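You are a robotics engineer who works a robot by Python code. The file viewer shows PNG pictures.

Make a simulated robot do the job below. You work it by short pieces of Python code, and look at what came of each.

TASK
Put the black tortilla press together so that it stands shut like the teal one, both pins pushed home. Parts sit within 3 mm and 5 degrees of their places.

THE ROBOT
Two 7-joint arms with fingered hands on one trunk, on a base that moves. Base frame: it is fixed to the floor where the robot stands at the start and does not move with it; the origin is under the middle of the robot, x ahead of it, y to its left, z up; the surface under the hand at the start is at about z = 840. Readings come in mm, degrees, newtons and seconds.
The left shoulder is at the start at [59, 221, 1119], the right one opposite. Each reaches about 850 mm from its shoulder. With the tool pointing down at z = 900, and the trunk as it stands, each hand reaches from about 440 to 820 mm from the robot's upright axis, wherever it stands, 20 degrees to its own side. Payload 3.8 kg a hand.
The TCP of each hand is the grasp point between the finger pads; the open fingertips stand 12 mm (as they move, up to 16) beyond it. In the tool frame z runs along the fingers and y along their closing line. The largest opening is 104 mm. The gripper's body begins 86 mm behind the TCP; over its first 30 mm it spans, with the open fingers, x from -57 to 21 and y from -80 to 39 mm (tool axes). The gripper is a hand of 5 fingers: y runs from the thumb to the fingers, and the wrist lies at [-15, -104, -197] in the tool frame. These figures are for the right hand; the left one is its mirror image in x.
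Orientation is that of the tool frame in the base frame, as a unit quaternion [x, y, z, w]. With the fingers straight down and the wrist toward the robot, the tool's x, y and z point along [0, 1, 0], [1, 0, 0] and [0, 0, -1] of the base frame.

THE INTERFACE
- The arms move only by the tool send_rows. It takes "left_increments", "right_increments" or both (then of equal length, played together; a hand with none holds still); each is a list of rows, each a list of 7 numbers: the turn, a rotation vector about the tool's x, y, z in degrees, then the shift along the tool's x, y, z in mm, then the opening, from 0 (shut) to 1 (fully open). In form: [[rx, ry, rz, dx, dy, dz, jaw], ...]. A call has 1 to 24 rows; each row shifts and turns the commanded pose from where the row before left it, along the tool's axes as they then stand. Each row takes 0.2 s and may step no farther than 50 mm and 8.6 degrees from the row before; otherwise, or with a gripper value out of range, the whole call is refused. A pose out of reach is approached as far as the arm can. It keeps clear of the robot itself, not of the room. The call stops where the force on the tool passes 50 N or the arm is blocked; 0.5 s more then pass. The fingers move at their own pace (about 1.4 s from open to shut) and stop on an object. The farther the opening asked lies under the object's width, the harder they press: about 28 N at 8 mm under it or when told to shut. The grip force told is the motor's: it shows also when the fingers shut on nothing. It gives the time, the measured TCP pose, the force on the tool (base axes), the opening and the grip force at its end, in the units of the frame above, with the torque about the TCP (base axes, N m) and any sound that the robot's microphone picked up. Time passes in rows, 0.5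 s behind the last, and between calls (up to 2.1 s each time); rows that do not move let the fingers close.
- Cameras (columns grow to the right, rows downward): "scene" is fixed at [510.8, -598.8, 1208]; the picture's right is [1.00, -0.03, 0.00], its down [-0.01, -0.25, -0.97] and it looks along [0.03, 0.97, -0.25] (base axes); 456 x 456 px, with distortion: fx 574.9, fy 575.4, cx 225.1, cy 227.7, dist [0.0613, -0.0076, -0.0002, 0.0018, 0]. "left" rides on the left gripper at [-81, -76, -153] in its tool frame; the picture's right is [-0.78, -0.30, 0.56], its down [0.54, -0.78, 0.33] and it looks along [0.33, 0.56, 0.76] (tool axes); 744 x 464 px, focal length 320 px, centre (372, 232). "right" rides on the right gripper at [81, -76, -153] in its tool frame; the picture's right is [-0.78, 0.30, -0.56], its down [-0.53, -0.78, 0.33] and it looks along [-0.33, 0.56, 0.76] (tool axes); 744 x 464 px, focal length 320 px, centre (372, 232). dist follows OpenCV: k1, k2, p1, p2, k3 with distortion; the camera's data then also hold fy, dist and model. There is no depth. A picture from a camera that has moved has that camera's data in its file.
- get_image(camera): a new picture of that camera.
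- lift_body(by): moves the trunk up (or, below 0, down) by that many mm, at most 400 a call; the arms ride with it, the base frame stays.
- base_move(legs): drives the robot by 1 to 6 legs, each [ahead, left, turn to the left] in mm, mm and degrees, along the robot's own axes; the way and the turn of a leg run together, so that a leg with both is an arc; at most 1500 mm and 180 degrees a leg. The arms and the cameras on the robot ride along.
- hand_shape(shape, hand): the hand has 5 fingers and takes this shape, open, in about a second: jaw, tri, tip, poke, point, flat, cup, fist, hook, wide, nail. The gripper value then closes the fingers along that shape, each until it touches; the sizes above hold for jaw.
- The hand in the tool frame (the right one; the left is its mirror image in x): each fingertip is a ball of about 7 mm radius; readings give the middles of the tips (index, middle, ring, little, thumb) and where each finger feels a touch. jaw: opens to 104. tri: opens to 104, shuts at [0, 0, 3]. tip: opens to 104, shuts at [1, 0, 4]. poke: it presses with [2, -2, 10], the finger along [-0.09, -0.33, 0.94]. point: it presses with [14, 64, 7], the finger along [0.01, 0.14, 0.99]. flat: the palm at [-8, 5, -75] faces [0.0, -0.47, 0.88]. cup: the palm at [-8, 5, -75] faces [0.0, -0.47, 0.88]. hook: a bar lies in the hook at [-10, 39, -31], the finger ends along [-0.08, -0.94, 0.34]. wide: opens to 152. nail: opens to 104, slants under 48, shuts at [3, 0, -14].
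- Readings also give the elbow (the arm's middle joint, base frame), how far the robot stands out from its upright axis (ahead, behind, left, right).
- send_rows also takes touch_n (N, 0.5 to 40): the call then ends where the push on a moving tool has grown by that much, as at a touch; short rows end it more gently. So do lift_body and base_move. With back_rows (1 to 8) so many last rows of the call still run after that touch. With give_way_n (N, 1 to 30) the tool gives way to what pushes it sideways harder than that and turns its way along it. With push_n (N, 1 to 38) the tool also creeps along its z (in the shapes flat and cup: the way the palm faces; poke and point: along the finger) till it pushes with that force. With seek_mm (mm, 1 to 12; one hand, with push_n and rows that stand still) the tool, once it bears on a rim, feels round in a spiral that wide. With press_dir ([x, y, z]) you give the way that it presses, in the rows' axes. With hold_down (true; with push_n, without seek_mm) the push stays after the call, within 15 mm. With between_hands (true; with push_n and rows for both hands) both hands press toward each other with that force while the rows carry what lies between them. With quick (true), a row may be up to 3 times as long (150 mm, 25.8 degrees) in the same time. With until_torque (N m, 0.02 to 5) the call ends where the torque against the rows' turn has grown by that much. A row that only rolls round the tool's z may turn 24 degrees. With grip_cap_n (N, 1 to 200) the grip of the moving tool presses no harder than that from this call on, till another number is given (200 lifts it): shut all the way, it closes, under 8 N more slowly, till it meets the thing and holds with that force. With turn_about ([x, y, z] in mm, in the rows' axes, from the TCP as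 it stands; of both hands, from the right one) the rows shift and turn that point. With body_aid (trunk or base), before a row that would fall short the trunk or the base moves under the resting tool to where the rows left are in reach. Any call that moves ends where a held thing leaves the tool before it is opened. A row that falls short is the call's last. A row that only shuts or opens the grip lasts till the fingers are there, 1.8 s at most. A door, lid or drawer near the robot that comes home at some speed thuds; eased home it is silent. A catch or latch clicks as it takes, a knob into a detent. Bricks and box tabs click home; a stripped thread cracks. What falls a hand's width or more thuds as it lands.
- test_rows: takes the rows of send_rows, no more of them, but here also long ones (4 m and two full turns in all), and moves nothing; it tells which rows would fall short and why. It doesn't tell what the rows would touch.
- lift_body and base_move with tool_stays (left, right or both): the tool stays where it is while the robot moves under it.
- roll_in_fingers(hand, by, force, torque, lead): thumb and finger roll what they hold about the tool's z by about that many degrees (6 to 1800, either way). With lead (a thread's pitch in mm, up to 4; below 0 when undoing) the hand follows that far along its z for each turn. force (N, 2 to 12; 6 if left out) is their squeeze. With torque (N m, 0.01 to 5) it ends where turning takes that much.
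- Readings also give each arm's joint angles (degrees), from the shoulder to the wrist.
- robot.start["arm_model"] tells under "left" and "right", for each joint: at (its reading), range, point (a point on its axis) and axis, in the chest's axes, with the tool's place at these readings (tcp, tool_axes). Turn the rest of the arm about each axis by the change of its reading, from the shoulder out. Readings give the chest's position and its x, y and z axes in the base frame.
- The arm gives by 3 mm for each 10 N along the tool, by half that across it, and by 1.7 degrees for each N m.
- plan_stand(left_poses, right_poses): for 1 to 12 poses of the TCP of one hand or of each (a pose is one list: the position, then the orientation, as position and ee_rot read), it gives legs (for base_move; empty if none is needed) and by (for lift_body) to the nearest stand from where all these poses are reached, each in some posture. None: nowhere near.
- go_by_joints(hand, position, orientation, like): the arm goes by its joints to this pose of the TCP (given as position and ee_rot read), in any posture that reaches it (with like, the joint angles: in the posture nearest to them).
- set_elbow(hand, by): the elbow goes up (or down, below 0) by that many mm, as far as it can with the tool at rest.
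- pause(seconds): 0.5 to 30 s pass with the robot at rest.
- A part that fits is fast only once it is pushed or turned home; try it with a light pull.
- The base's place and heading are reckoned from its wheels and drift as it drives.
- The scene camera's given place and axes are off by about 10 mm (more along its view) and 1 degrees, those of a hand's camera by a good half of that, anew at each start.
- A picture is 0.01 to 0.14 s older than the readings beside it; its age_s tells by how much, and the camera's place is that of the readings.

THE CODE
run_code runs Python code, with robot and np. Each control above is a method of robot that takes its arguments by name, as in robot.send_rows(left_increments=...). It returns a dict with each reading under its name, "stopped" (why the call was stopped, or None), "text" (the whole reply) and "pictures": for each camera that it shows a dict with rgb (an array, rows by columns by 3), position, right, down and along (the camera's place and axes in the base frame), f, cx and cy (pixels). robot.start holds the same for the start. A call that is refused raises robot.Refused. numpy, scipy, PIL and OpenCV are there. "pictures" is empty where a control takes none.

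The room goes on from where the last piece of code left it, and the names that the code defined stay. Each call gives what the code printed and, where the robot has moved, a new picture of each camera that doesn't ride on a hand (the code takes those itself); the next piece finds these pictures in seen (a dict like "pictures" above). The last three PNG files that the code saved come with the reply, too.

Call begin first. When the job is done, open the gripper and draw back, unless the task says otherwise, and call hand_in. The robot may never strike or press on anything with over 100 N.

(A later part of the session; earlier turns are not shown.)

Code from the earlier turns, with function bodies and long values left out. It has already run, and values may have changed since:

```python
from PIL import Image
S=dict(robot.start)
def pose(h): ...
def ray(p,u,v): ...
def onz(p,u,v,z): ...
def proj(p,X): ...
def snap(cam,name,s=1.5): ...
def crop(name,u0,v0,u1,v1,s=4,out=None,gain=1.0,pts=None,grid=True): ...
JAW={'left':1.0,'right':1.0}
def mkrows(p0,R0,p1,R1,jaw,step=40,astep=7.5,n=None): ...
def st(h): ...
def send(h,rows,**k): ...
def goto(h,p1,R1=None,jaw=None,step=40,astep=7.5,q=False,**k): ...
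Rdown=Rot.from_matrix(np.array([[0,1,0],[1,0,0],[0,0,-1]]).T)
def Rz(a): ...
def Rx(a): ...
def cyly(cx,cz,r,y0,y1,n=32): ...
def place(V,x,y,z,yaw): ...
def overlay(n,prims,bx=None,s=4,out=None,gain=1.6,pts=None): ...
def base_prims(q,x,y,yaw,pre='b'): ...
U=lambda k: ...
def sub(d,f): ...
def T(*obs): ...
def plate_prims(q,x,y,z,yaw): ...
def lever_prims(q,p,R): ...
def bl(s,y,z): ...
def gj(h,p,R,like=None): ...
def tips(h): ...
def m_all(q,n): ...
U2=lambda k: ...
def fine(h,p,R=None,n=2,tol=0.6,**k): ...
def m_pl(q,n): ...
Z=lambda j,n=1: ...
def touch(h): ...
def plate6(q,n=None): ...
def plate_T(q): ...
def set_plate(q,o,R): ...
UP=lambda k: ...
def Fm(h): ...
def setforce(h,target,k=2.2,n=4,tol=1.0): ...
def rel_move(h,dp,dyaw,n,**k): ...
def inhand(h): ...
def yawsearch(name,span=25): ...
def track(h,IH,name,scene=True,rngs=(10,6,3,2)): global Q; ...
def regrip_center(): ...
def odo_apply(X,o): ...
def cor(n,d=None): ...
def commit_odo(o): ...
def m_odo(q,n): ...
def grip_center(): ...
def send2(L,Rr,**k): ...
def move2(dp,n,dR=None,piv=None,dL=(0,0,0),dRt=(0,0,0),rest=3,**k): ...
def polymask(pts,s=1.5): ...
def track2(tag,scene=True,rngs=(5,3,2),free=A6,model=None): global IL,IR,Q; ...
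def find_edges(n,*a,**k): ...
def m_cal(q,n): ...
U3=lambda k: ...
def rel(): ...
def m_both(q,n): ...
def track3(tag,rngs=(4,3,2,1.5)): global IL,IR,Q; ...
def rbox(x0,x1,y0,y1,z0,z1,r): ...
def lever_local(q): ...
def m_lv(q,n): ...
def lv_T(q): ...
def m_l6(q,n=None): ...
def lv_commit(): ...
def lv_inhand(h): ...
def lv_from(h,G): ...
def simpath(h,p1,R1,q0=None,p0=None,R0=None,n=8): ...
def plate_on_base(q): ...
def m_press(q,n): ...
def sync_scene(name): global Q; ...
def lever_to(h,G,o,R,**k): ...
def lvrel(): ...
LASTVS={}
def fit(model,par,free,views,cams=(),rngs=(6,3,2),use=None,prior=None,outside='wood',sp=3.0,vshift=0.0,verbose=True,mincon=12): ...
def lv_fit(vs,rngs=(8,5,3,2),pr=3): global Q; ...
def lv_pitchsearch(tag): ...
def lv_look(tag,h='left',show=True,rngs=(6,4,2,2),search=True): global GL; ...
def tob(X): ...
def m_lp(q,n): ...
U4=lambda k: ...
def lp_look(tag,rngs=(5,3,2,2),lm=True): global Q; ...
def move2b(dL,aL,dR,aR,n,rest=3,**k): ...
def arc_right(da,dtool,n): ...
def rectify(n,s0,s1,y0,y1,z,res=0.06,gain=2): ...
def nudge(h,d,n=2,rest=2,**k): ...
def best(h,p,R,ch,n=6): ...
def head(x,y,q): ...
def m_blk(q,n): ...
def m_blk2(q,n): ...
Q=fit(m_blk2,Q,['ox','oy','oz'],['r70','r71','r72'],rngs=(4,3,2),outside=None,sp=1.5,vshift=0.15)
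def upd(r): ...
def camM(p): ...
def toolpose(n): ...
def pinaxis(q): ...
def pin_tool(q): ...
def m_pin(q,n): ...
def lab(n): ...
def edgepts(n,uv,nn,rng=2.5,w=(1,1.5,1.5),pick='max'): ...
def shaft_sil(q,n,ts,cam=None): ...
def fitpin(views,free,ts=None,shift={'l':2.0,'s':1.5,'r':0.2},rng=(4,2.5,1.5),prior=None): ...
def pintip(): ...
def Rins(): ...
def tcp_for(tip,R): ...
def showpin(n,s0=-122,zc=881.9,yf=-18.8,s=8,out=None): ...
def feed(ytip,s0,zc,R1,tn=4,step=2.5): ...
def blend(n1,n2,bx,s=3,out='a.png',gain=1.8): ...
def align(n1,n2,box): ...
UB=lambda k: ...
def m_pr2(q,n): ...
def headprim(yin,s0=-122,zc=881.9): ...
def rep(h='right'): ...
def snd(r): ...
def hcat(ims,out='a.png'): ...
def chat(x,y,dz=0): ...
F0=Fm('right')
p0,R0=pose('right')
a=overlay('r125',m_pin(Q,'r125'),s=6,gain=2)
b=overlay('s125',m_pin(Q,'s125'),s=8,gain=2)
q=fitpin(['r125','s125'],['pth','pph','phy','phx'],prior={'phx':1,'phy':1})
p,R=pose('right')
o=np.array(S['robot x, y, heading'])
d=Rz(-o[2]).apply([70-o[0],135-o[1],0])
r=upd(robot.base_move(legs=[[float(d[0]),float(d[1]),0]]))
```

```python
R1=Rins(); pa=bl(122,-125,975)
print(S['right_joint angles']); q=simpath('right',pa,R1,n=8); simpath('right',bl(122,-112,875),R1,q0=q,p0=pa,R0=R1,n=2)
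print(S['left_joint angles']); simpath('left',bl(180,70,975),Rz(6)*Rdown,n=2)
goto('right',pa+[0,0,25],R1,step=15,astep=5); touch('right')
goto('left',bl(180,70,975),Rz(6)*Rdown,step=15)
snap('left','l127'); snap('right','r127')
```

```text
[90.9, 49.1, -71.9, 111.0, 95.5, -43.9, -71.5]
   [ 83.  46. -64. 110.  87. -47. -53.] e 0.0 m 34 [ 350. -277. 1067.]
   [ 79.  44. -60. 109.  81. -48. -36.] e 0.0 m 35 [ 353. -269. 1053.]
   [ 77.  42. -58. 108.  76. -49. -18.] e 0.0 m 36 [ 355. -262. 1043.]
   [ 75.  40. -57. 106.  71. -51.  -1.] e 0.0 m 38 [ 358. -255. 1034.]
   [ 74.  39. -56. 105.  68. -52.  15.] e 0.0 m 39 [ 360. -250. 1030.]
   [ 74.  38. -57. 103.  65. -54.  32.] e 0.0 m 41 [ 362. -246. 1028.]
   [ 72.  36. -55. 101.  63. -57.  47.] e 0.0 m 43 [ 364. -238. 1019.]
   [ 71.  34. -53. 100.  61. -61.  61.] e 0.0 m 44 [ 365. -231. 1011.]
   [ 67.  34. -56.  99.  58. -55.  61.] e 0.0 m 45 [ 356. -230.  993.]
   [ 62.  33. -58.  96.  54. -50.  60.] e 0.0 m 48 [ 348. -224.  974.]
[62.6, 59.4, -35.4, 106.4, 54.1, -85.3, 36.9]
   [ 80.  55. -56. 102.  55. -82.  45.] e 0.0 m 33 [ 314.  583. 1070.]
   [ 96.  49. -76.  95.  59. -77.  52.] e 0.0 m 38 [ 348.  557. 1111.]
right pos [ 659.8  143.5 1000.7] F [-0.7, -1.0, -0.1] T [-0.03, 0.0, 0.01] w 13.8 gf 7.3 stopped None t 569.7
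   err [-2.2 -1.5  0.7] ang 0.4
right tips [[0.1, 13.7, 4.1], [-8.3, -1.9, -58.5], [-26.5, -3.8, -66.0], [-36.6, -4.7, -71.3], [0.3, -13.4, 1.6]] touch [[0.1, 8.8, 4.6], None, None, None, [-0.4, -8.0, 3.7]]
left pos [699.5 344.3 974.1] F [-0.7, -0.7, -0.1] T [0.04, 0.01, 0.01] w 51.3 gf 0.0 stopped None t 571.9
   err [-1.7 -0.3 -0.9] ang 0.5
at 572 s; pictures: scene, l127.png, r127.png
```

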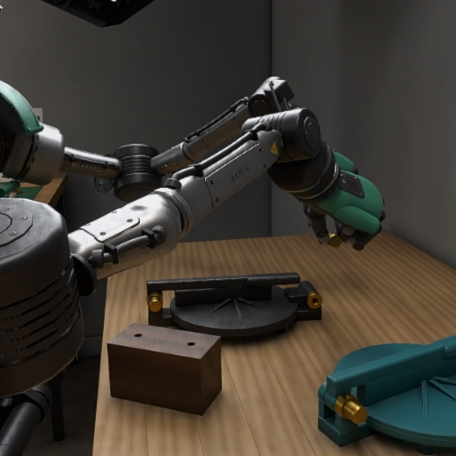

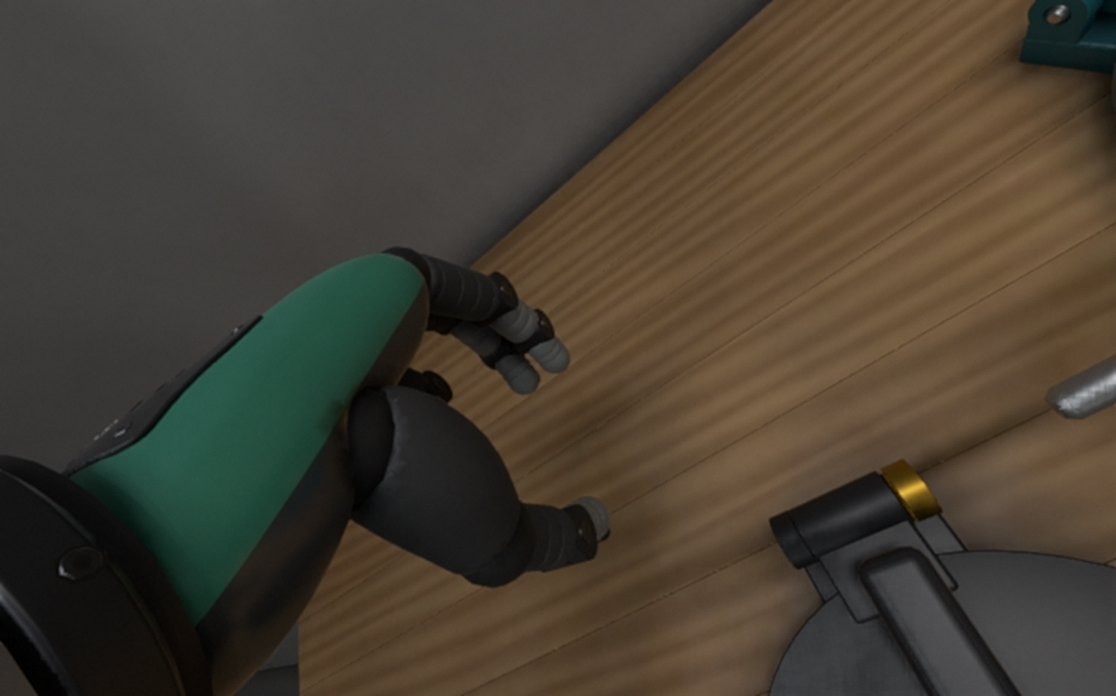

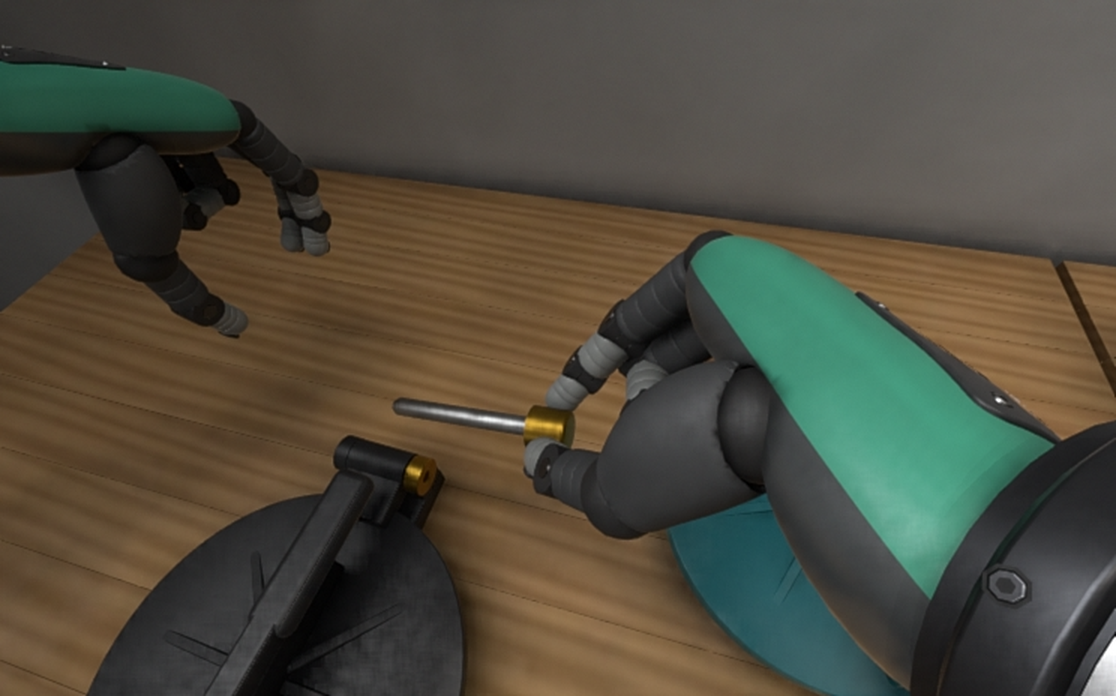

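```python
send('right',Z(JAW['right'],3)); st('right'); touch('right'); snap('right','r128',0); snap('left','l128',0); snap('scene','s128',0)
p,R=pose('right')
X,e=T(('r128',264,270.7),('l128',703,267.5)); print(X,e,R.inv().apply(X-p))
a=crop('r127',250,245,400,310,s=6,gain=1.6); b=crop('r128',250,245,400,310,s=6,gain=1.6); c=crop('s128',300,200,390,260,s=8,gain=2)
def vcat(ims,out='a.png'):
    o=Image.new('RGB',(max(i.width for i in ims),sum(i.height for i in ims))); y=0
    for i in ims: o.paste(i,(0,y)); y+=i.height
    o.save(out)
vcat([a,b,c])
```

```text
right pos [ 659.8  143.4 1000.8] F [0.1, 0.1, 0.1] T [-0.02, 0.0, 0.01] w 13.8 gf 7.1 stopped None t 572.5
right tips [[0.7, 13.4, 4.8], [-8.3, -1.9, -58.5], [-26.5, -3.8, -66.0], [-36.6, -4.7, -71.3], [0.3, -13.4, 1.6]] touch [[0.4, 8.9, 4.4], None, None, None, [-0.6, -8.2, 4.0]]
[651.9 217.6 983.9] [1.4, 3.0] [48.1  0.2 59.5]
at 573 s; pictures: scene, r128_c.png, s128_c.png, a.png
```

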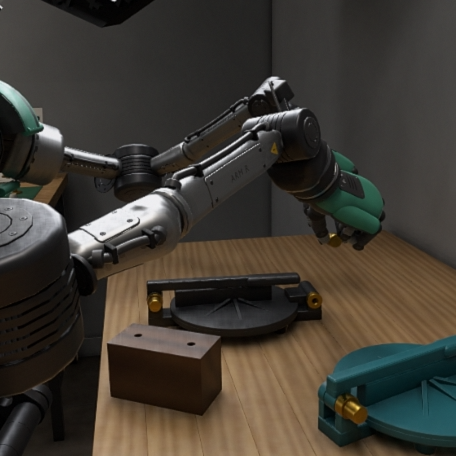

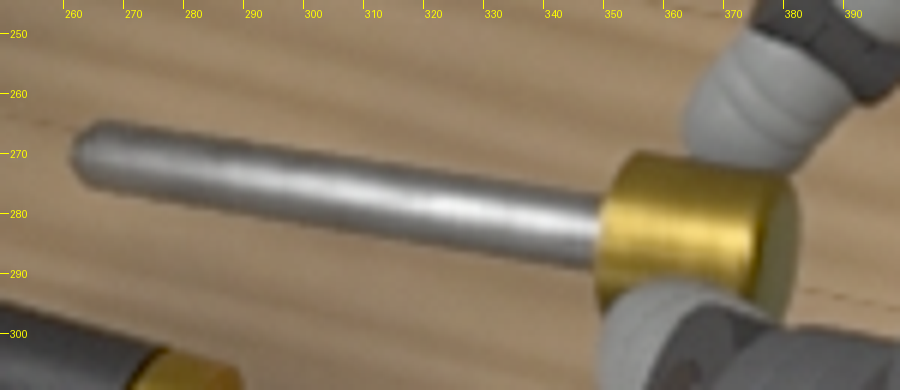

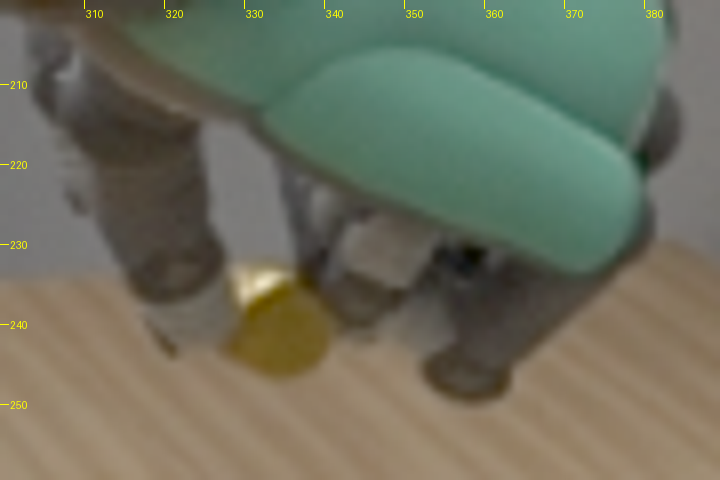

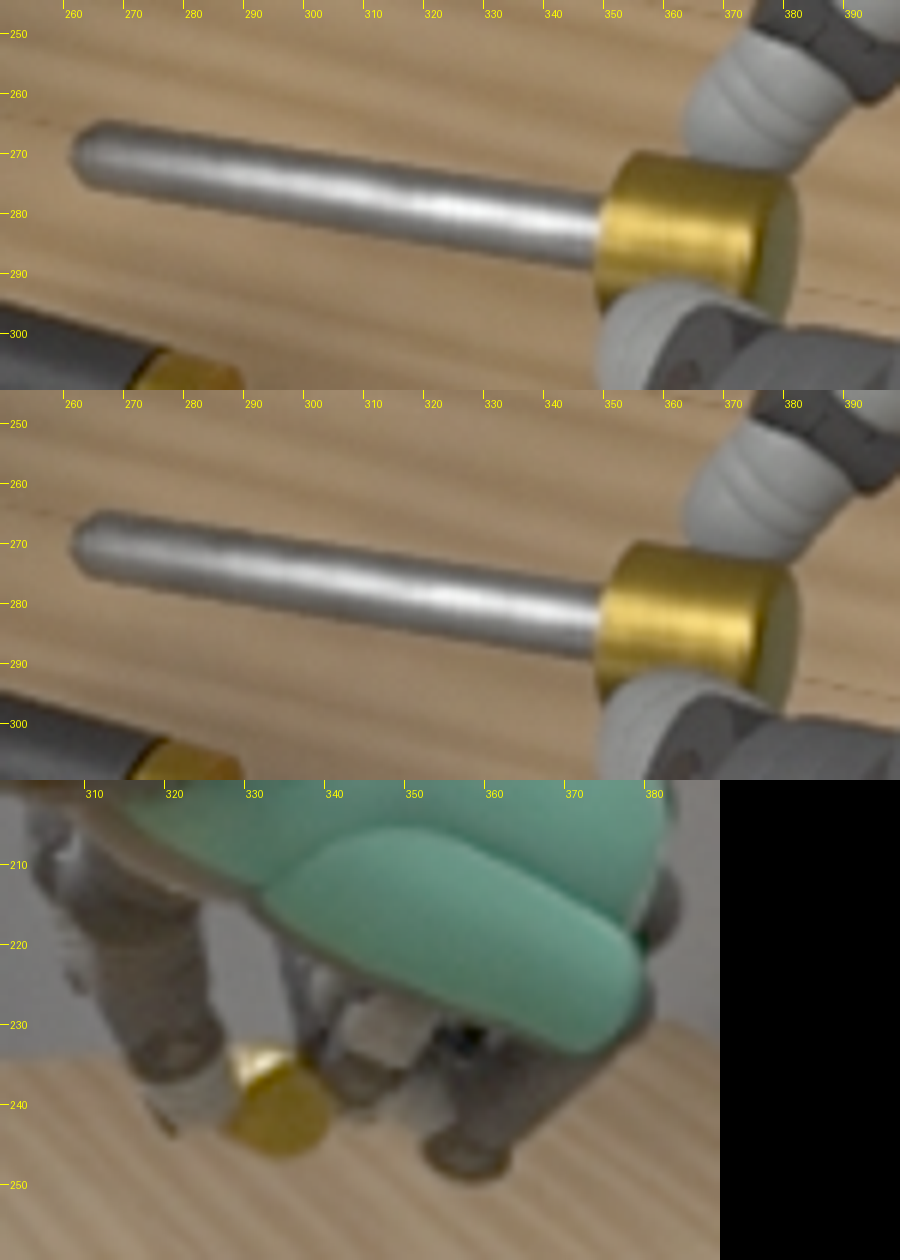

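```python
p,R=pose('right'); c=cor('s128')
def hit_tool(c,u,v,xt):
    d=ray(c,u,v); d=d[1] if isinstance(d,tuple) else d
    o=R.inv().apply(c['position']-p); dt=R.inv().apply(d); t=(xt-o[0])/dt[0]; return o+t*dt
for uv,xt in [((357.5,245.5),-42),((357.5,245.5),-46),((372,233),-52),((372,233),-58),((345,237),-38),((334,241),-5)]:
    X=hit_tool(c,*uv,xt); print(uv,X.round(1),[ (Rx(a)*Rdown).apply(X).round(0) for a in(39,50)])
for n in ['l127','r127']: q=fit(m_pr2,Q,['bx','by','byaw'],[n],rngs=(8,5,3,2,1.5),use=UB,sp=1.5)
```

```text
(357.5, 245.5) [-42.   10.6 -34.8] [array([ 11., -55.,   1.]), array([ 11., -54., -10.])]
(357.5, 245.5) [-46.    8.  -40.6] [array([  8., -61.,   3.]), array([  8., -61.,  -9.])]
(372, 233) [-52.   15.2 -73.4] [array([ 15., -87.,  24.]), array([ 15., -90.,   7.])]
(372, 233) [-58.   11.1 -81.7] [array([ 11., -96.,  27.]), array([  11., -100.,    8.])]
(345, 237) [-38.   -7.7 -48.5] [array([ -8., -60.,  14.]), array([ -8., -62.,   2.])]
(334, 241) [-5.  -1.   5.4] [array([-1., -0., -7.]), array([-1.,  1., -7.])]
{'l127': (146, 0.22)} {'bx': 531.63, 'by': 258.48, 'byaw': 5.8} 
{'r127': (244, 0.09)} {'bx': 529.8, 'by': 258.4, 'byaw': 5.78}
at 573 s; pictures: none, as the robot has not moved
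```

```python
Q.update(bx=530.4,by=258.4,byaw=5.75); B=Rz(Q['byaw'])
Q.update(pth=40.5,pph=0,phy=-0.6,phx=6.0,phz=11.5)
R1=Rins(); r=goto('right',tcp_for(bl(122.3,-36,908),R1),R1,step=7,astep=2,touch_n=3); touch('right')
goto('left',bl(150,45,975),Rz(6)*Rdown,step=15)
snap('left','l129'); snap('right','r129'); snap('scene','s129',0)
```

```text
right pos [664.  160.4 911.5] F [-0.1, -0.3, 0.1] T [-0.02, -0.01, 0.01] w 11.6 gf 5.3 stopped None t 576.6
   err [0.2 0.2 0.6] ang 0.4
right tips [[1.2, 13.0, 4.5], [-8.3, -1.9, -58.5], [-26.5, -3.8, -66.0], [-36.6, -4.7, -71.3], [2.1, -13.8, 3.5]] touch [[-0.3, 7.8, 5.3], None, None, None, [0.2, -9.3, 4.5]]
left pos [676.7 317.  976. ] F [1.0, 0.9, 0.3] T [0.0, -0.02, 0.01] w 51.3 gf 0.1 stopped None t 577.8
   err [ 1.6 -1.2  1. ] ang 0.3
at 578 s; pictures: scene, l129.png, r129.png
```

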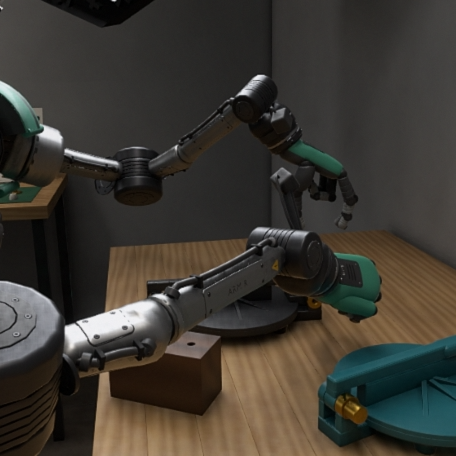

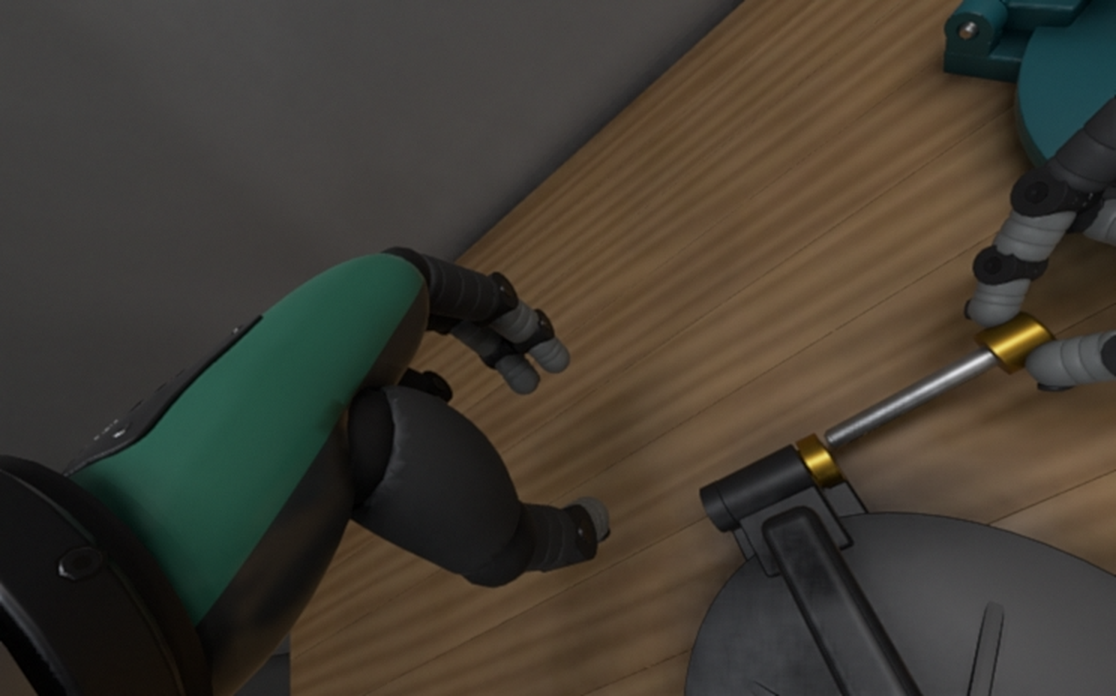

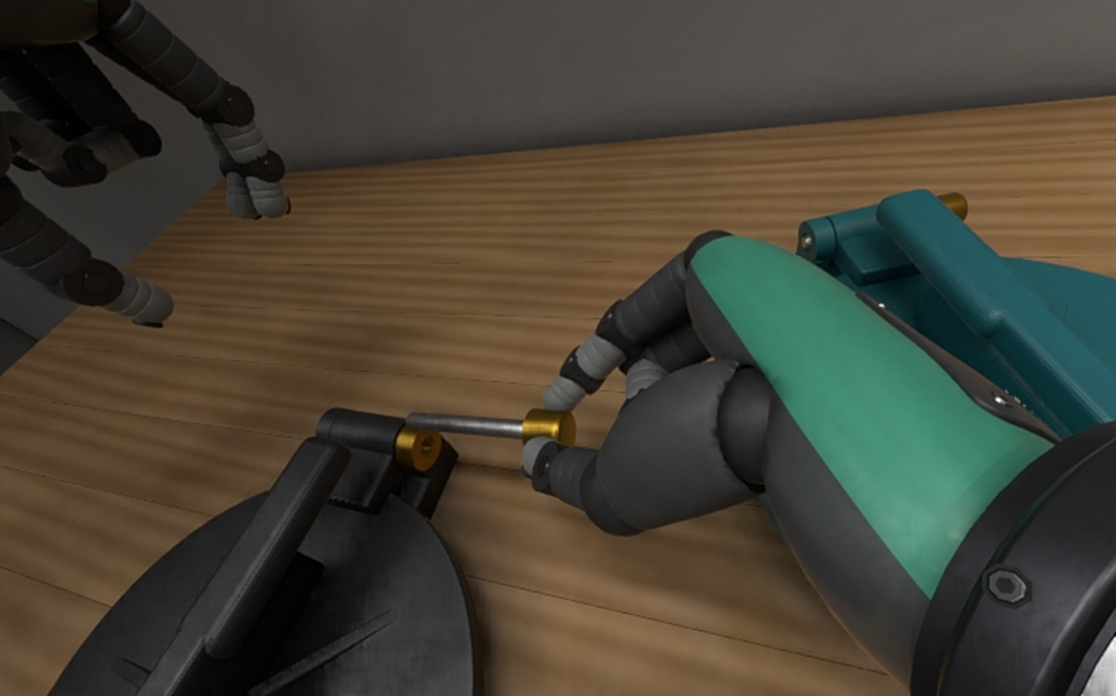

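```python
q=fit(m_pr2,Q,['bx','by','byaw'],['l129'],rngs=(4,2,1.5),use=UB,sp=1.5); q=fit(m_pr2,Q,['bx','by','byaw'],['r129'],rngs=(4,2,1.5),use=UB,sp=1.5)
Q.update(pth=32,pph=0,phy=-0.6,phx=5.5,phz=12.5)
def showfar(n,s=6,gain=1.8,bx=None):
    d=base_prims(Q,Q['bx'],Q['by'],Q['byaw']); pr={'e':d['bfe1']}; pr.update(m_pin(Q,n))
    pr['hole']=place(cyly(122.3,871.6,4.3,-30.7,-30.69),Q['bx'],Q['by'],0,Q['byaw'])
    return overlay(n,pr,s=s,bx=bx,out='a.png',gain=gain,pts=[bl(122.3,y,871.6) for y in np.arange(-30.7,-100,-10)])
vcat([showfar('r129'),showfar('l129',5)])
```

```text
{'l129': (154, 0.1)} {'bx': 529.8, 'by': 259.84, 'byaw': 6.01} 
{'r129': (232, 0.22)} {'bx': 528.63, 'by': 258.36, 'byaw': 6.05}
at 578 s; pictures: a.png
```

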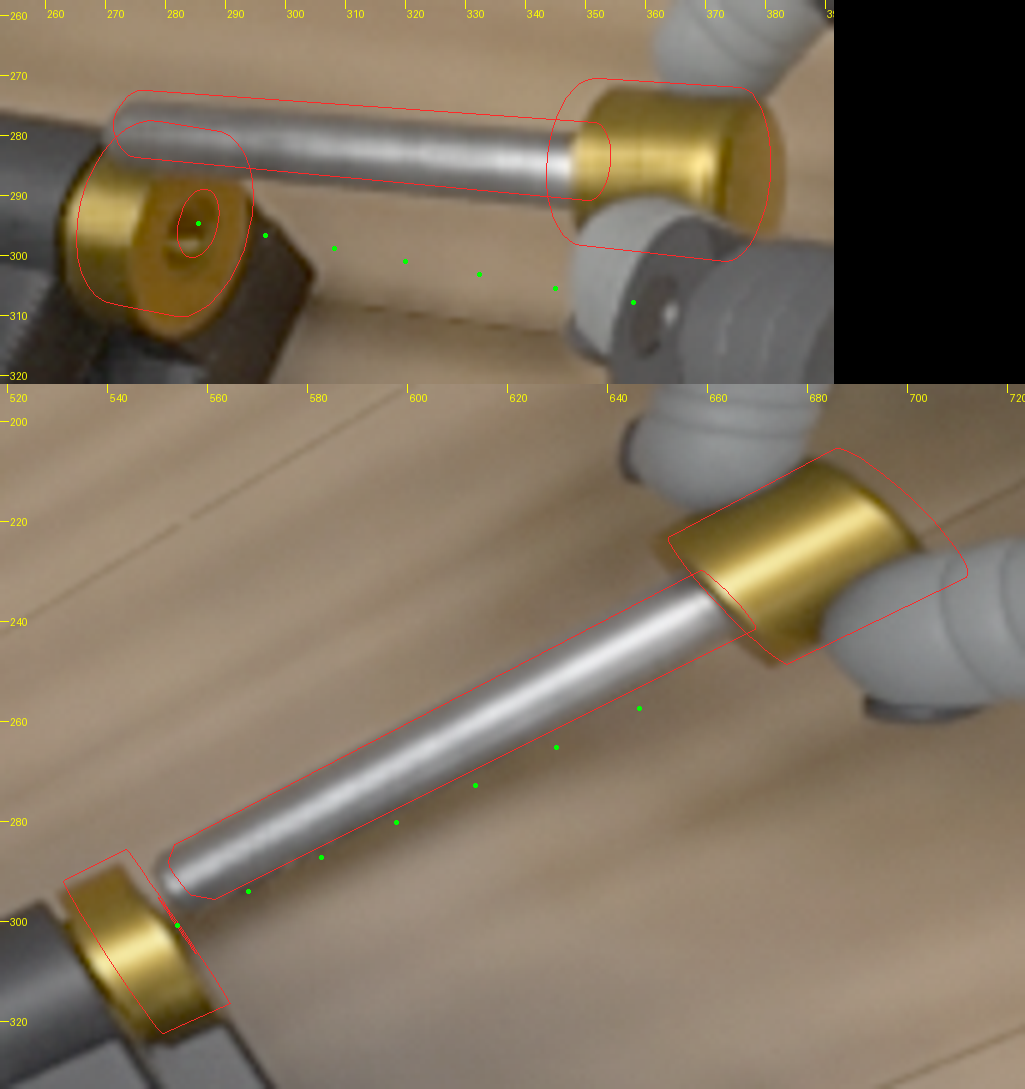

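```python
Q.update(bx=529.0,by=258.6,byaw=6.0); B=Rz(6.0)
HOLE=lambda: bl(122.3,-30.7,871.6)
def earshift(n):
    # image shift that makes the far-hinge model fit
    q=fit(m_pr2,Q,['pw'],[n],rngs=(4,2,1.5),use=lambda k:k in('bfe1','bfe2','bfb'),sp=1.0,vshift=5.0,verbose=False,prior={'pw':0.01}); return LASTVS[n].copy()
def pinrel(k,tipr,tipl,hr=None,hl=None):
    sr=earshift('r%d'%k) if hr is None else np.array(hr)-proj(cor('r%d'%k),[HOLE()])[0]
    sl=earshift('l%d'%k) if hl is None else np.array(hl)-proj(cor('l%d'%k),[HOLE()])[0]
    X,e=T(('r%d'%k,tipr[0]-sr[0],tipr[1]-sr[1]),('l%d'%k,tipl[0]-sl[0],tipl[1]-sl[1])); print(sr,sl,tob(X),e); return X
X=pinrel(129,(272.5,280),(552.5,292.5))
X2=pinrel(129,(350,285.5),(663,236.5))
d=B.inv().apply(X-X2); print(d,np.linalg.norm(d),np.degrees(np.arctan2(d[2],d[1])))
q=fitpin(['r129','l129'],['pth','pph','phy','phx'],prior={'phx':1,'phy':1,'pth':5})
```

```text
[-0.2  0.7] [-1.6  0.1] [122.7 -34.9 897.3] [0.5, 0.5]
[-0.2  0.7] [-1.6  0.1] [122.1 -97.1 907.2] [0.0, 0.0]
[  0.6  62.3 -10. ] 63.05815853723392 -9.086750283403745
{'pth': 33.62, 'pph': -1.49, 'phy': -1.37, 'phx': 5.06} {'r129': array([-0.,  0.]), 'l129': array([-0.5, -3.2])} {'r129': (32, np.float64(0.21)), 'l129': (31, np.float64(0.18))}
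at 578 s; pictures: none, as the robot has not moved
```

```python
Q.update(pth=32.3,pph=-0.5,phy=-1.0,phx=5.1,phz=12.0)
F0=Fm('right'); p,R=pose('right'); R2=R
r=goto('right',p+B.apply([-0.4,-0.5,-23.5]),R,step=4,touch_n=2.5); touch('right')
snap('left','l130',0); snap('right','r130',0)
vcat([showfar('r130'),showfar('l130',5)])
```

```text
right pos [665.6 161.4 908.4] F [-0.6, 0.2, -0.2] T [-0.01, 0.02, -0.01] w 8.9 gf 0.1 stopped stopped in row 2 (right hand): the held thing left the tool; the commanded pose is now the measured one t 579.7
   err [ 1.3  1.  19.5] ang 0.0
right tips [[1.4, 10.6, 4.3], [-7.8, -4.2, -50.2], [-25.0, -6.3, -57.8], [-37.1, -8.3, -64.4], [-0.2, -11.8, 3.3]] touch None
at 580 s; pictures: scene, a.png
```

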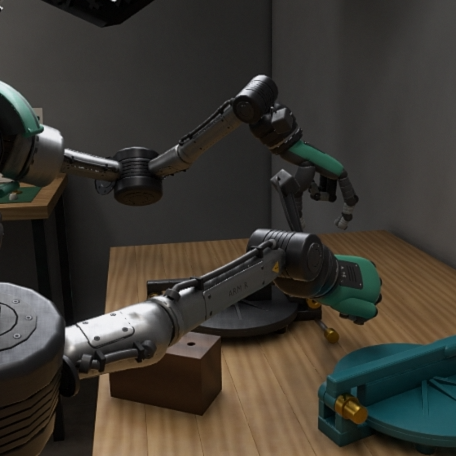

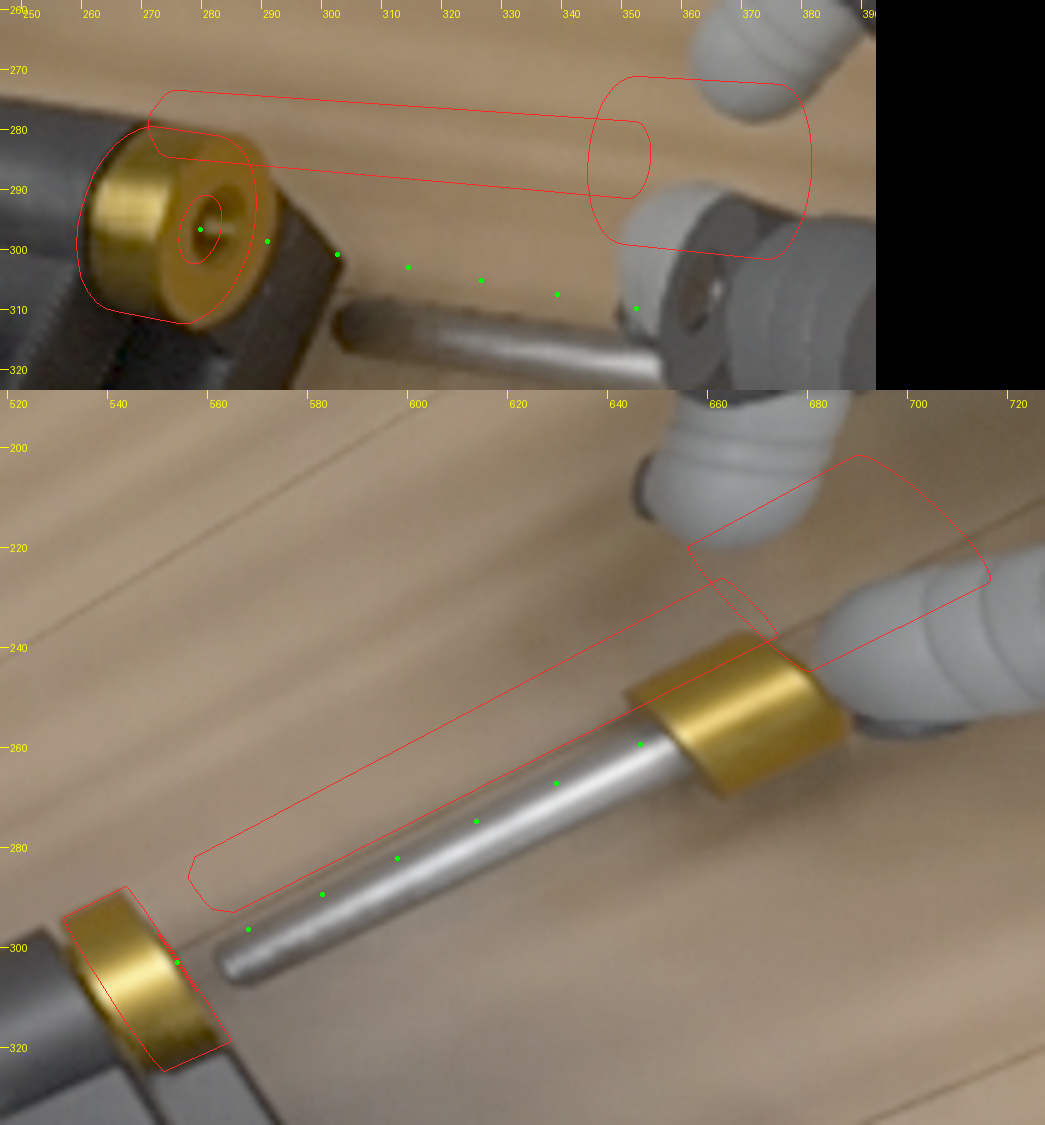

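```python
send('right',Z(0.3,3))
p,R=pose('right'); goto('right',p+[0,-10,70],R,step=10)
upd(robot.hand_shape(shape='tri',hand='right')); JAW['right']=1
snap('left','l131'); snap('right','r131'); snap('scene','s131',0)
upd(robot.pause(seconds=2)); snap('left','l132',0)
blend('l131','l132',(520,200,744,340),s=4,out='b.png')
```

```text
right pos [666.4 150.6 978.6] F [-0.8, -0.4, 0.6] T [-0.04, -0.02, 0.0] w 30.2 gf 0.1 stopped None t 583.0
   err [ 0.7 -0.9  0.2] ang 0.0
at 586 s; pictures: scene, l131.png, r131.png, b.png
```

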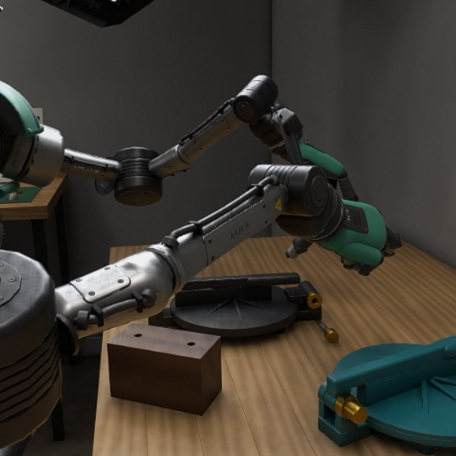

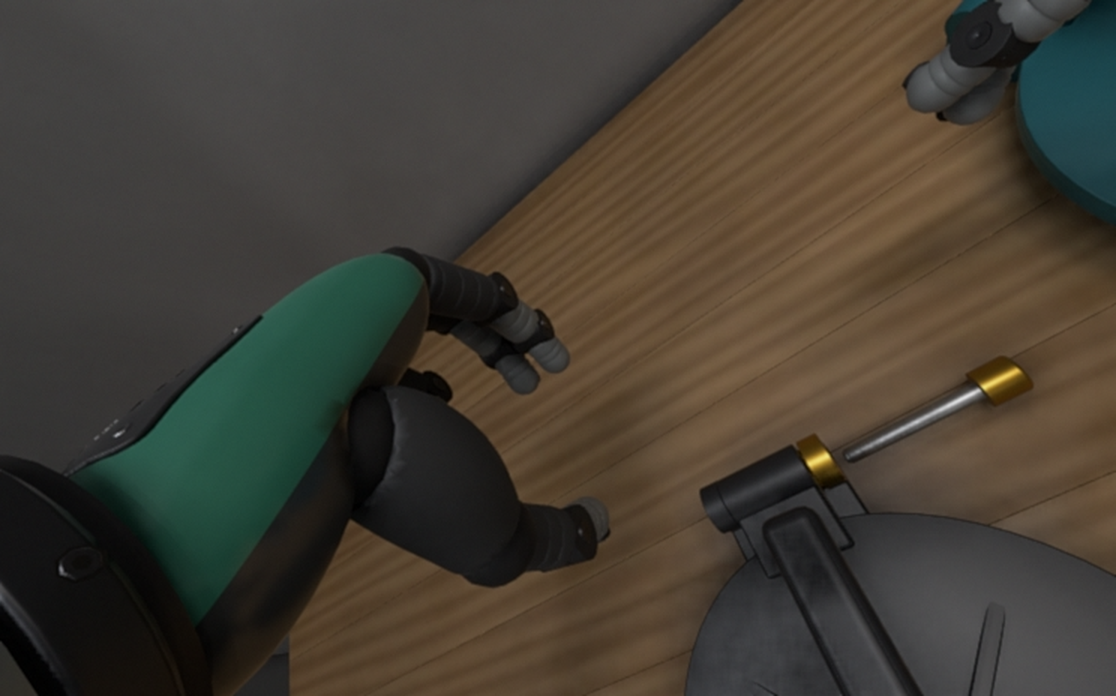

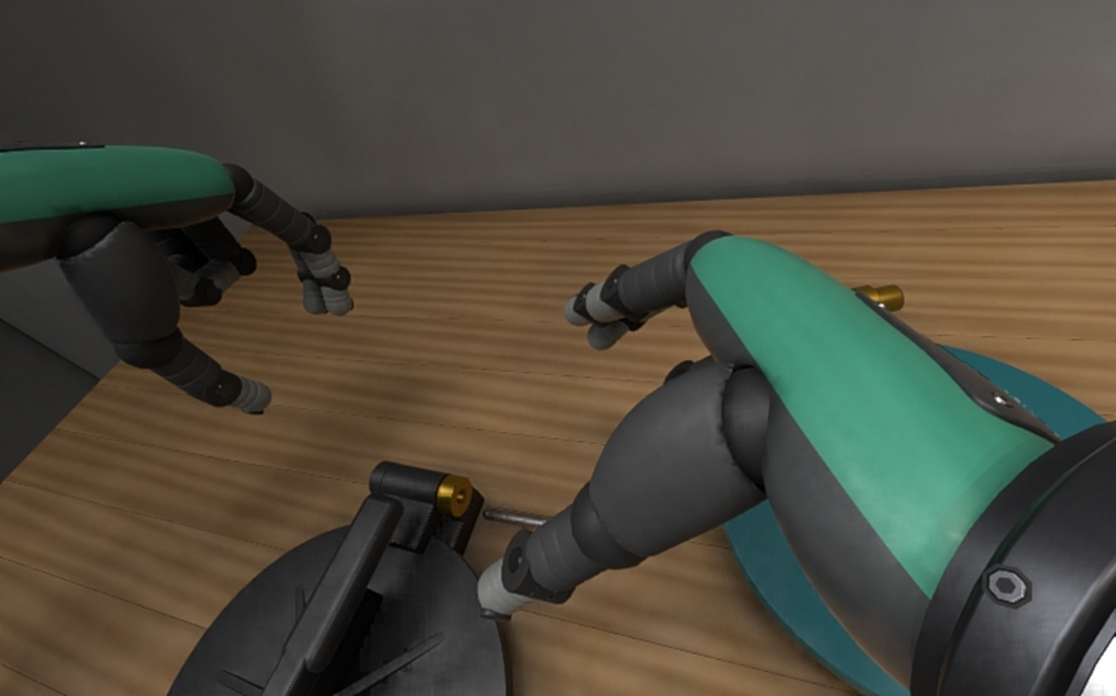

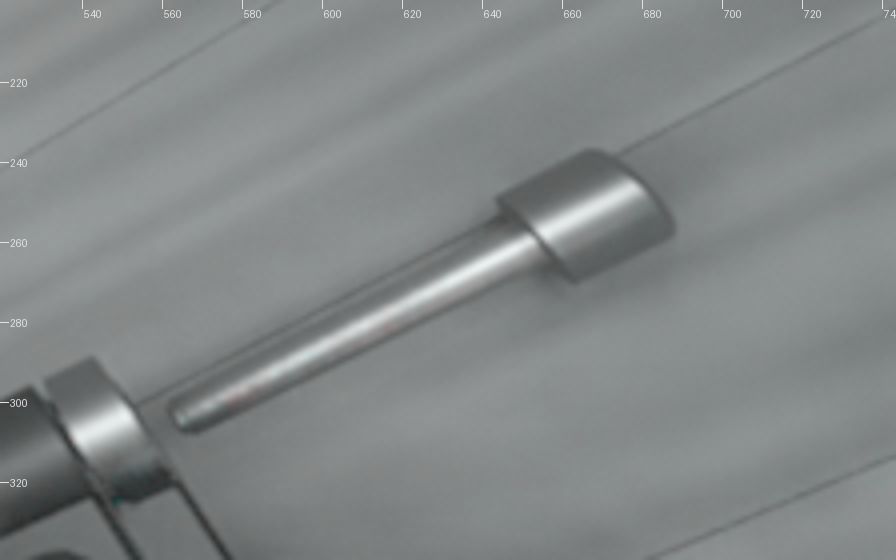

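```python
Xt,e=T(('l131',564.5,303.5),('r131',325,343),('s131',321.5,322.5)); print(Xt,tob(Xt),e)
c=cor('l131'); A=onz(c,564.5,303.5,843.9); Hh=onz(c,654,259.5,848.3); print(tob(A),tob(Hh),np.linalg.norm(A-Hh))
def pinw(h,tip):
    a=(tip-h)/np.linalg.norm(tip-h); e1=np.cross(a,[0,0,1.]); e1/=np.linalg.norm(e1); e2=np.cross(a,e1); t=np.linspace(0,2*np.pi,40,endpoint=False); C=np.outer(np.cos(t),e1)+np.outer(np.sin(t),e2)
    return {'shaft':np.vstack([h+C*3.85,tip-a*1.8+C*3.85,tip+C*2.4]),'head':np.vstack([h+C*8.3,h-a*16+C*8.3])}
vcat([overlay('l131',pinw(Hh,A),s=5),overlay('s131',pinw(Hh,A),s=10)])
Rg=Rz(6)*Rx(-4)*Rdown; print(Rg.apply([1,0,0])); pg=Hh+(A-Hh)/np.linalg.norm(A-Hh)*17+[0,0,4]
print(S['right_joint angles']); q=simpath('right',pg+[0,0,70],Rg,n=5); simpath('right',pg,Rg,q0=q,p0=pg+[0,0,70],R0=Rg,n=2)
```

```text
[659.4 234.5 836.5] [127.2 -37.6 836.5] [0.5, 4.0, 2.5]
[125.7 -37.9 843.9] [ 126.3 -100.8  848.3] 62.98473996939386
[-0.1  1.  -0.1]
[80.3, 42.1, -69.1, 98.7, 73.8, -40.5, 66.1]
   [ 82.  37. -69.  98.  66. -51.  67.] e 0.0 m 46 [ 373. -241. 1052.]
   [ 84.  32. -70.  96.  59. -61.  67.] e 0.0 m 48 [ 388. -216. 1058.]
   [ 89.  27. -76.  93.  56. -68.  68.] e 0.0 m 47 [ 403. -191. 1076.]
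   [ 95.  20. -82.  89.  54. -74.  68.] e 0.0 m 41 [ 415. -160. 1097.]
   [100.  13. -90.  84.  55. -78.  67.] e 0.0 m 36 [ 423. -124. 1120.]
   [ 95.  13. -89.  84.  49. -77.  68.] e 0.0 m 36 [ 422. -123. 1093.]
   [ 89.  13. -88.  82.  44. -76.  67.] e 0.0 m 36 [ 418. -121. 1064.]
at 586 s; pictures: a.png
```

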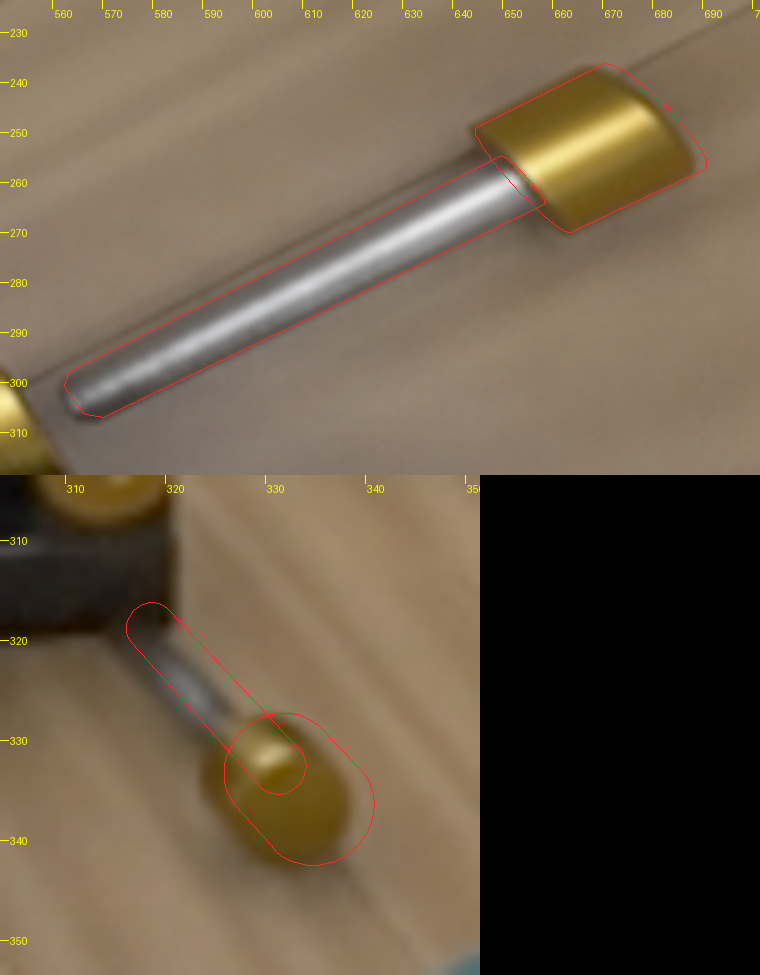

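```python
goto('left',bl(160,170,1000),Rz(6)*Rdown,step=15)
for j in [0.6,0.35,0.26]: send('right',Z(j,3))
Rg=Rz(6.4)*Rx(-4)*Rdown
goto('right',pg+[0,0,70],Rg,step=12,astep=5)
r=goto('right',pg+[0,0,22],Rg,step=8,touch_n=3); touch('right')
snap('right','r133'); snap('scene','s133',0)
sync_scene('s131')
vcat([overlay('r133',pinw(Hh,A),s=5,pts=tips('right')[[0,1,4]],bx=(280,220,460,380)),overlay('s133',pinw(Hh,A),s=8,pts=tips('right')[[0,1,4]],bx=(290,280,370,350))])
```

```text
left pos [ 671.5  446.5 1000.8] F [-0.4, -0.2, -0.6] T [-0.03, 0.06, 0.02] w 51.3 gf 0.1 stopped None t 588.0
   err [1.1 2.1 0.8] ang 0.4
right pos [661.7 189.5 923.2] F [0.6, -0.1, 0.5] T [-0.02, 0.0, 0.01] w 26.6 gf 0.0 stopped None t 595.1
   err [-1.5  1.1  2.1] ang 0.4
right pos [663.1 187.1 871.4] F [0.5, 0.3, 0.2] T [0.0, 0.0, 0.0] w 26.6 gf 0.1 stopped None t 597.6
   err [-0.1 -1.3 -1.7] ang 0.5
right tips [[9.6, 21.4, 3.8], [-9.3, 21.2, 3.5], [-24.7, -6.9, -56.7], [-37.0, -8.2, -61.7], [0.2, -22.0, 2.8]] touch None
{'s131': (95, 0.26)} {'ox': -0.61, 'oy': -5.69}
at 598 s; pictures: scene, r133.png, a.png
```

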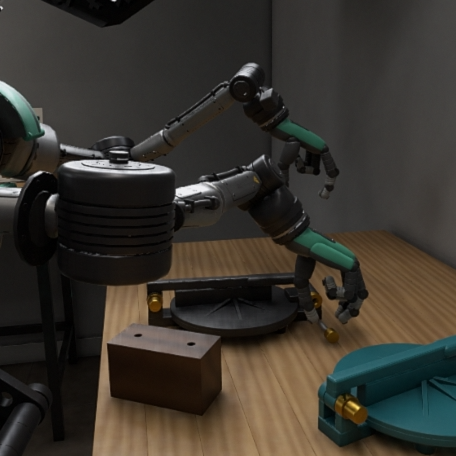

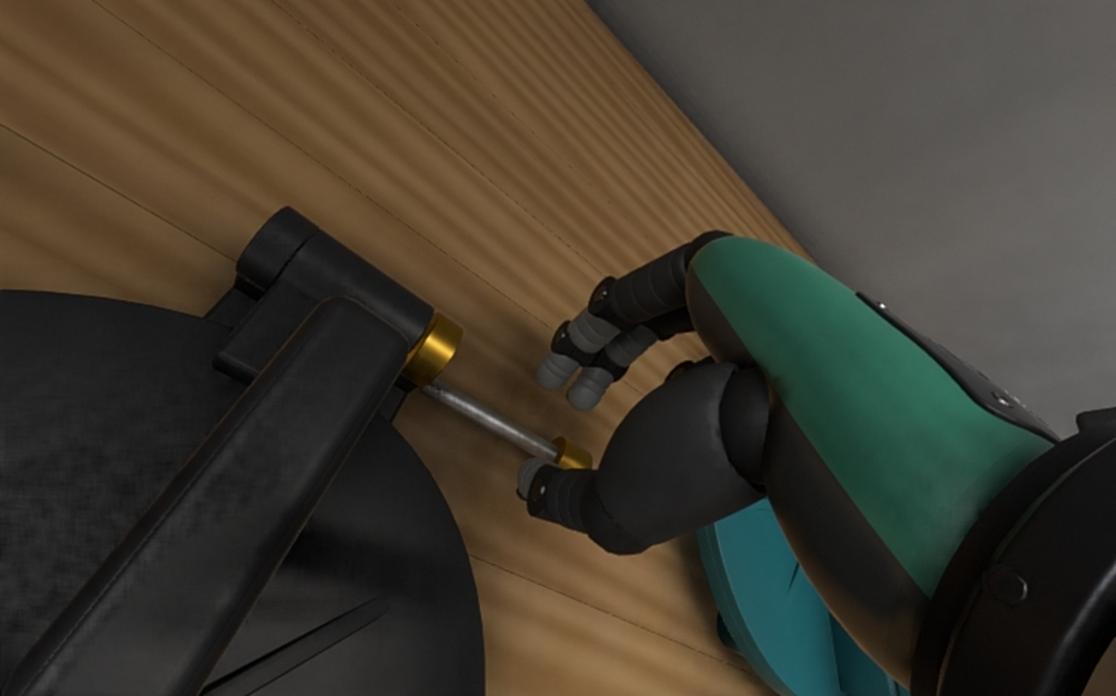

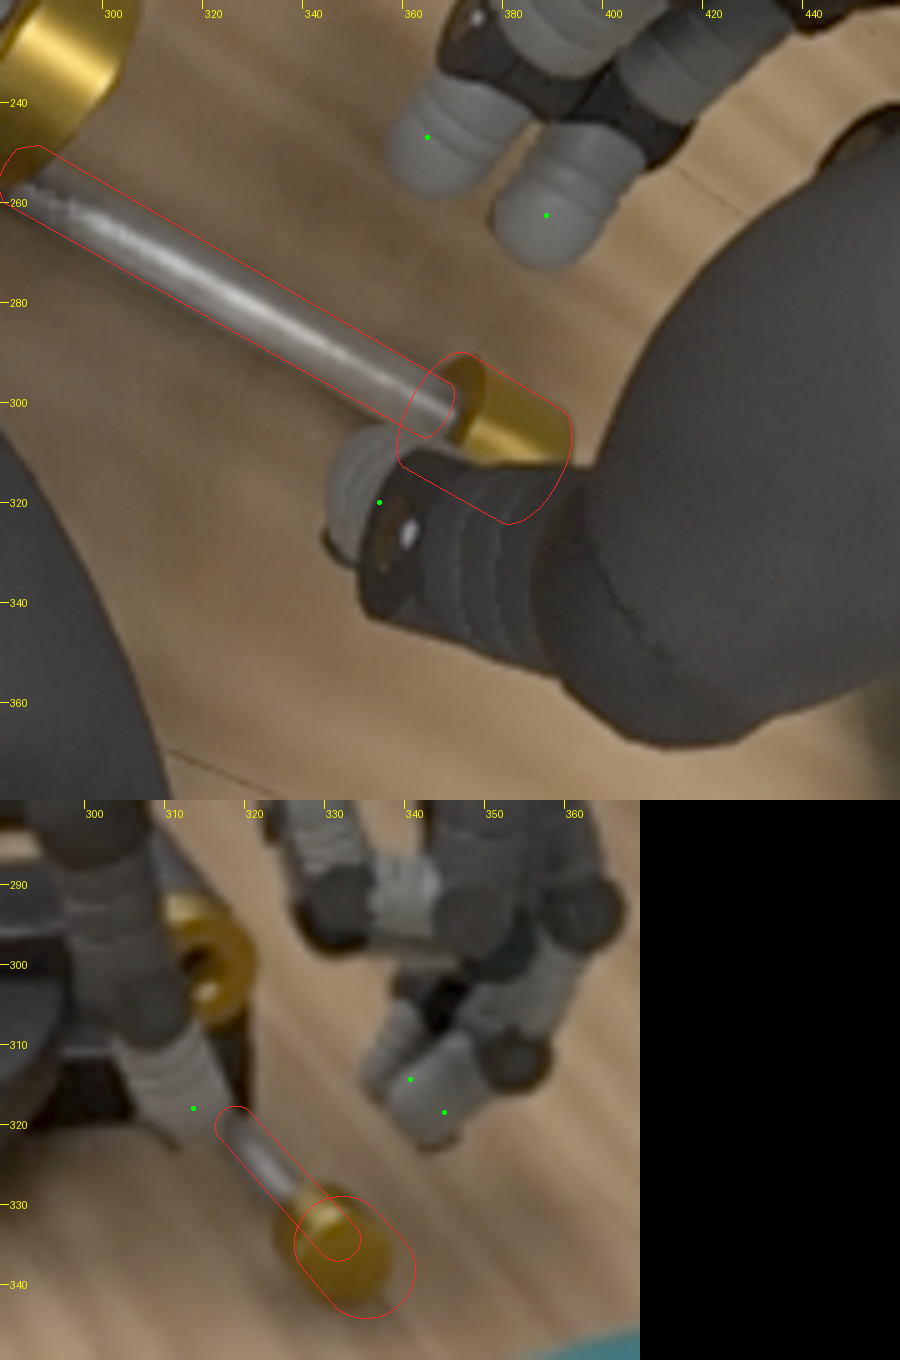

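```python
F0=Fm('right'); print(pg)
r=goto('right',pg+[0,0,5],Rg,step=4,touch_n=2)
fine('right',pg+[0,0,4],Rg)
for i in range(5):
    nudge('right',[0,0,-1.2]); rep()
    if S.get('right_touch') or (np.array(S['right_mean force'])-F0)[2]>1.0: break
print(tips('right')[[0,1,4]], pose('right')[0]-pg)
snap('right','r134',0); snap('scene','s134',0)
vcat([overlay('r134',pinw(Hh,A),s=5,pts=tips('right')[[0,1,4]],bx=(280,220,460,350)),overlay('s134',pinw(Hh,A),s=8,pts=tips('right')[[0,1,4]],bx=(290,290,370,350))])
```

```text
[663.2 188.4 851.1]
right pos [664.2 188.7 858. ] F [0.7, -1.1, 0.2] T [0.0, -0.01, -0.01] w 26.6 gf 0.0 stopped None t 599.5
   err [1.  0.3 1.9] ang 0.2
right pos [663.4 188.2 855.8] F [-0.5, 0.1, -0.6] T [0.02, 0.02, 0.0] w 26.6 gf 0.0 stopped None t 600.8
   err [ 0.2 -0.2  0.7] ang 0.22
[127.3 -83.9 855.1] [-0.14, 0.04, 0.02] None
jaw 0.26 w 26.6 gf 0.0 tcp [127.3 -83.9 855.1] F [-0.3 -0.3  0.2] []  None
[126.9 -84.6 854. ] [-0.15, 0.12, -0.36] None
jaw 0.26 w 26.6 gf 0.1 tcp [126.9 -84.6 854. ] F [-0.3 -0.2 -0.1] []  None
[126.8 -85.  853.2] [0.17, -0.34, -0.04] None
jaw 0.26 w 26.6 gf 0.1 tcp [126.8 -85.  853.2] F [-0.  -0.7  0.2] [[147.9, -72.5, 840.7], None, None, None, None]  None
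[[684.7 197.9 848.8]
 [686.2 180.3 850.4]
 [642.1 184.8 850.4]] [ 0.8 -1.1  2.1]
at 604 s; pictures: scene, a.png
```

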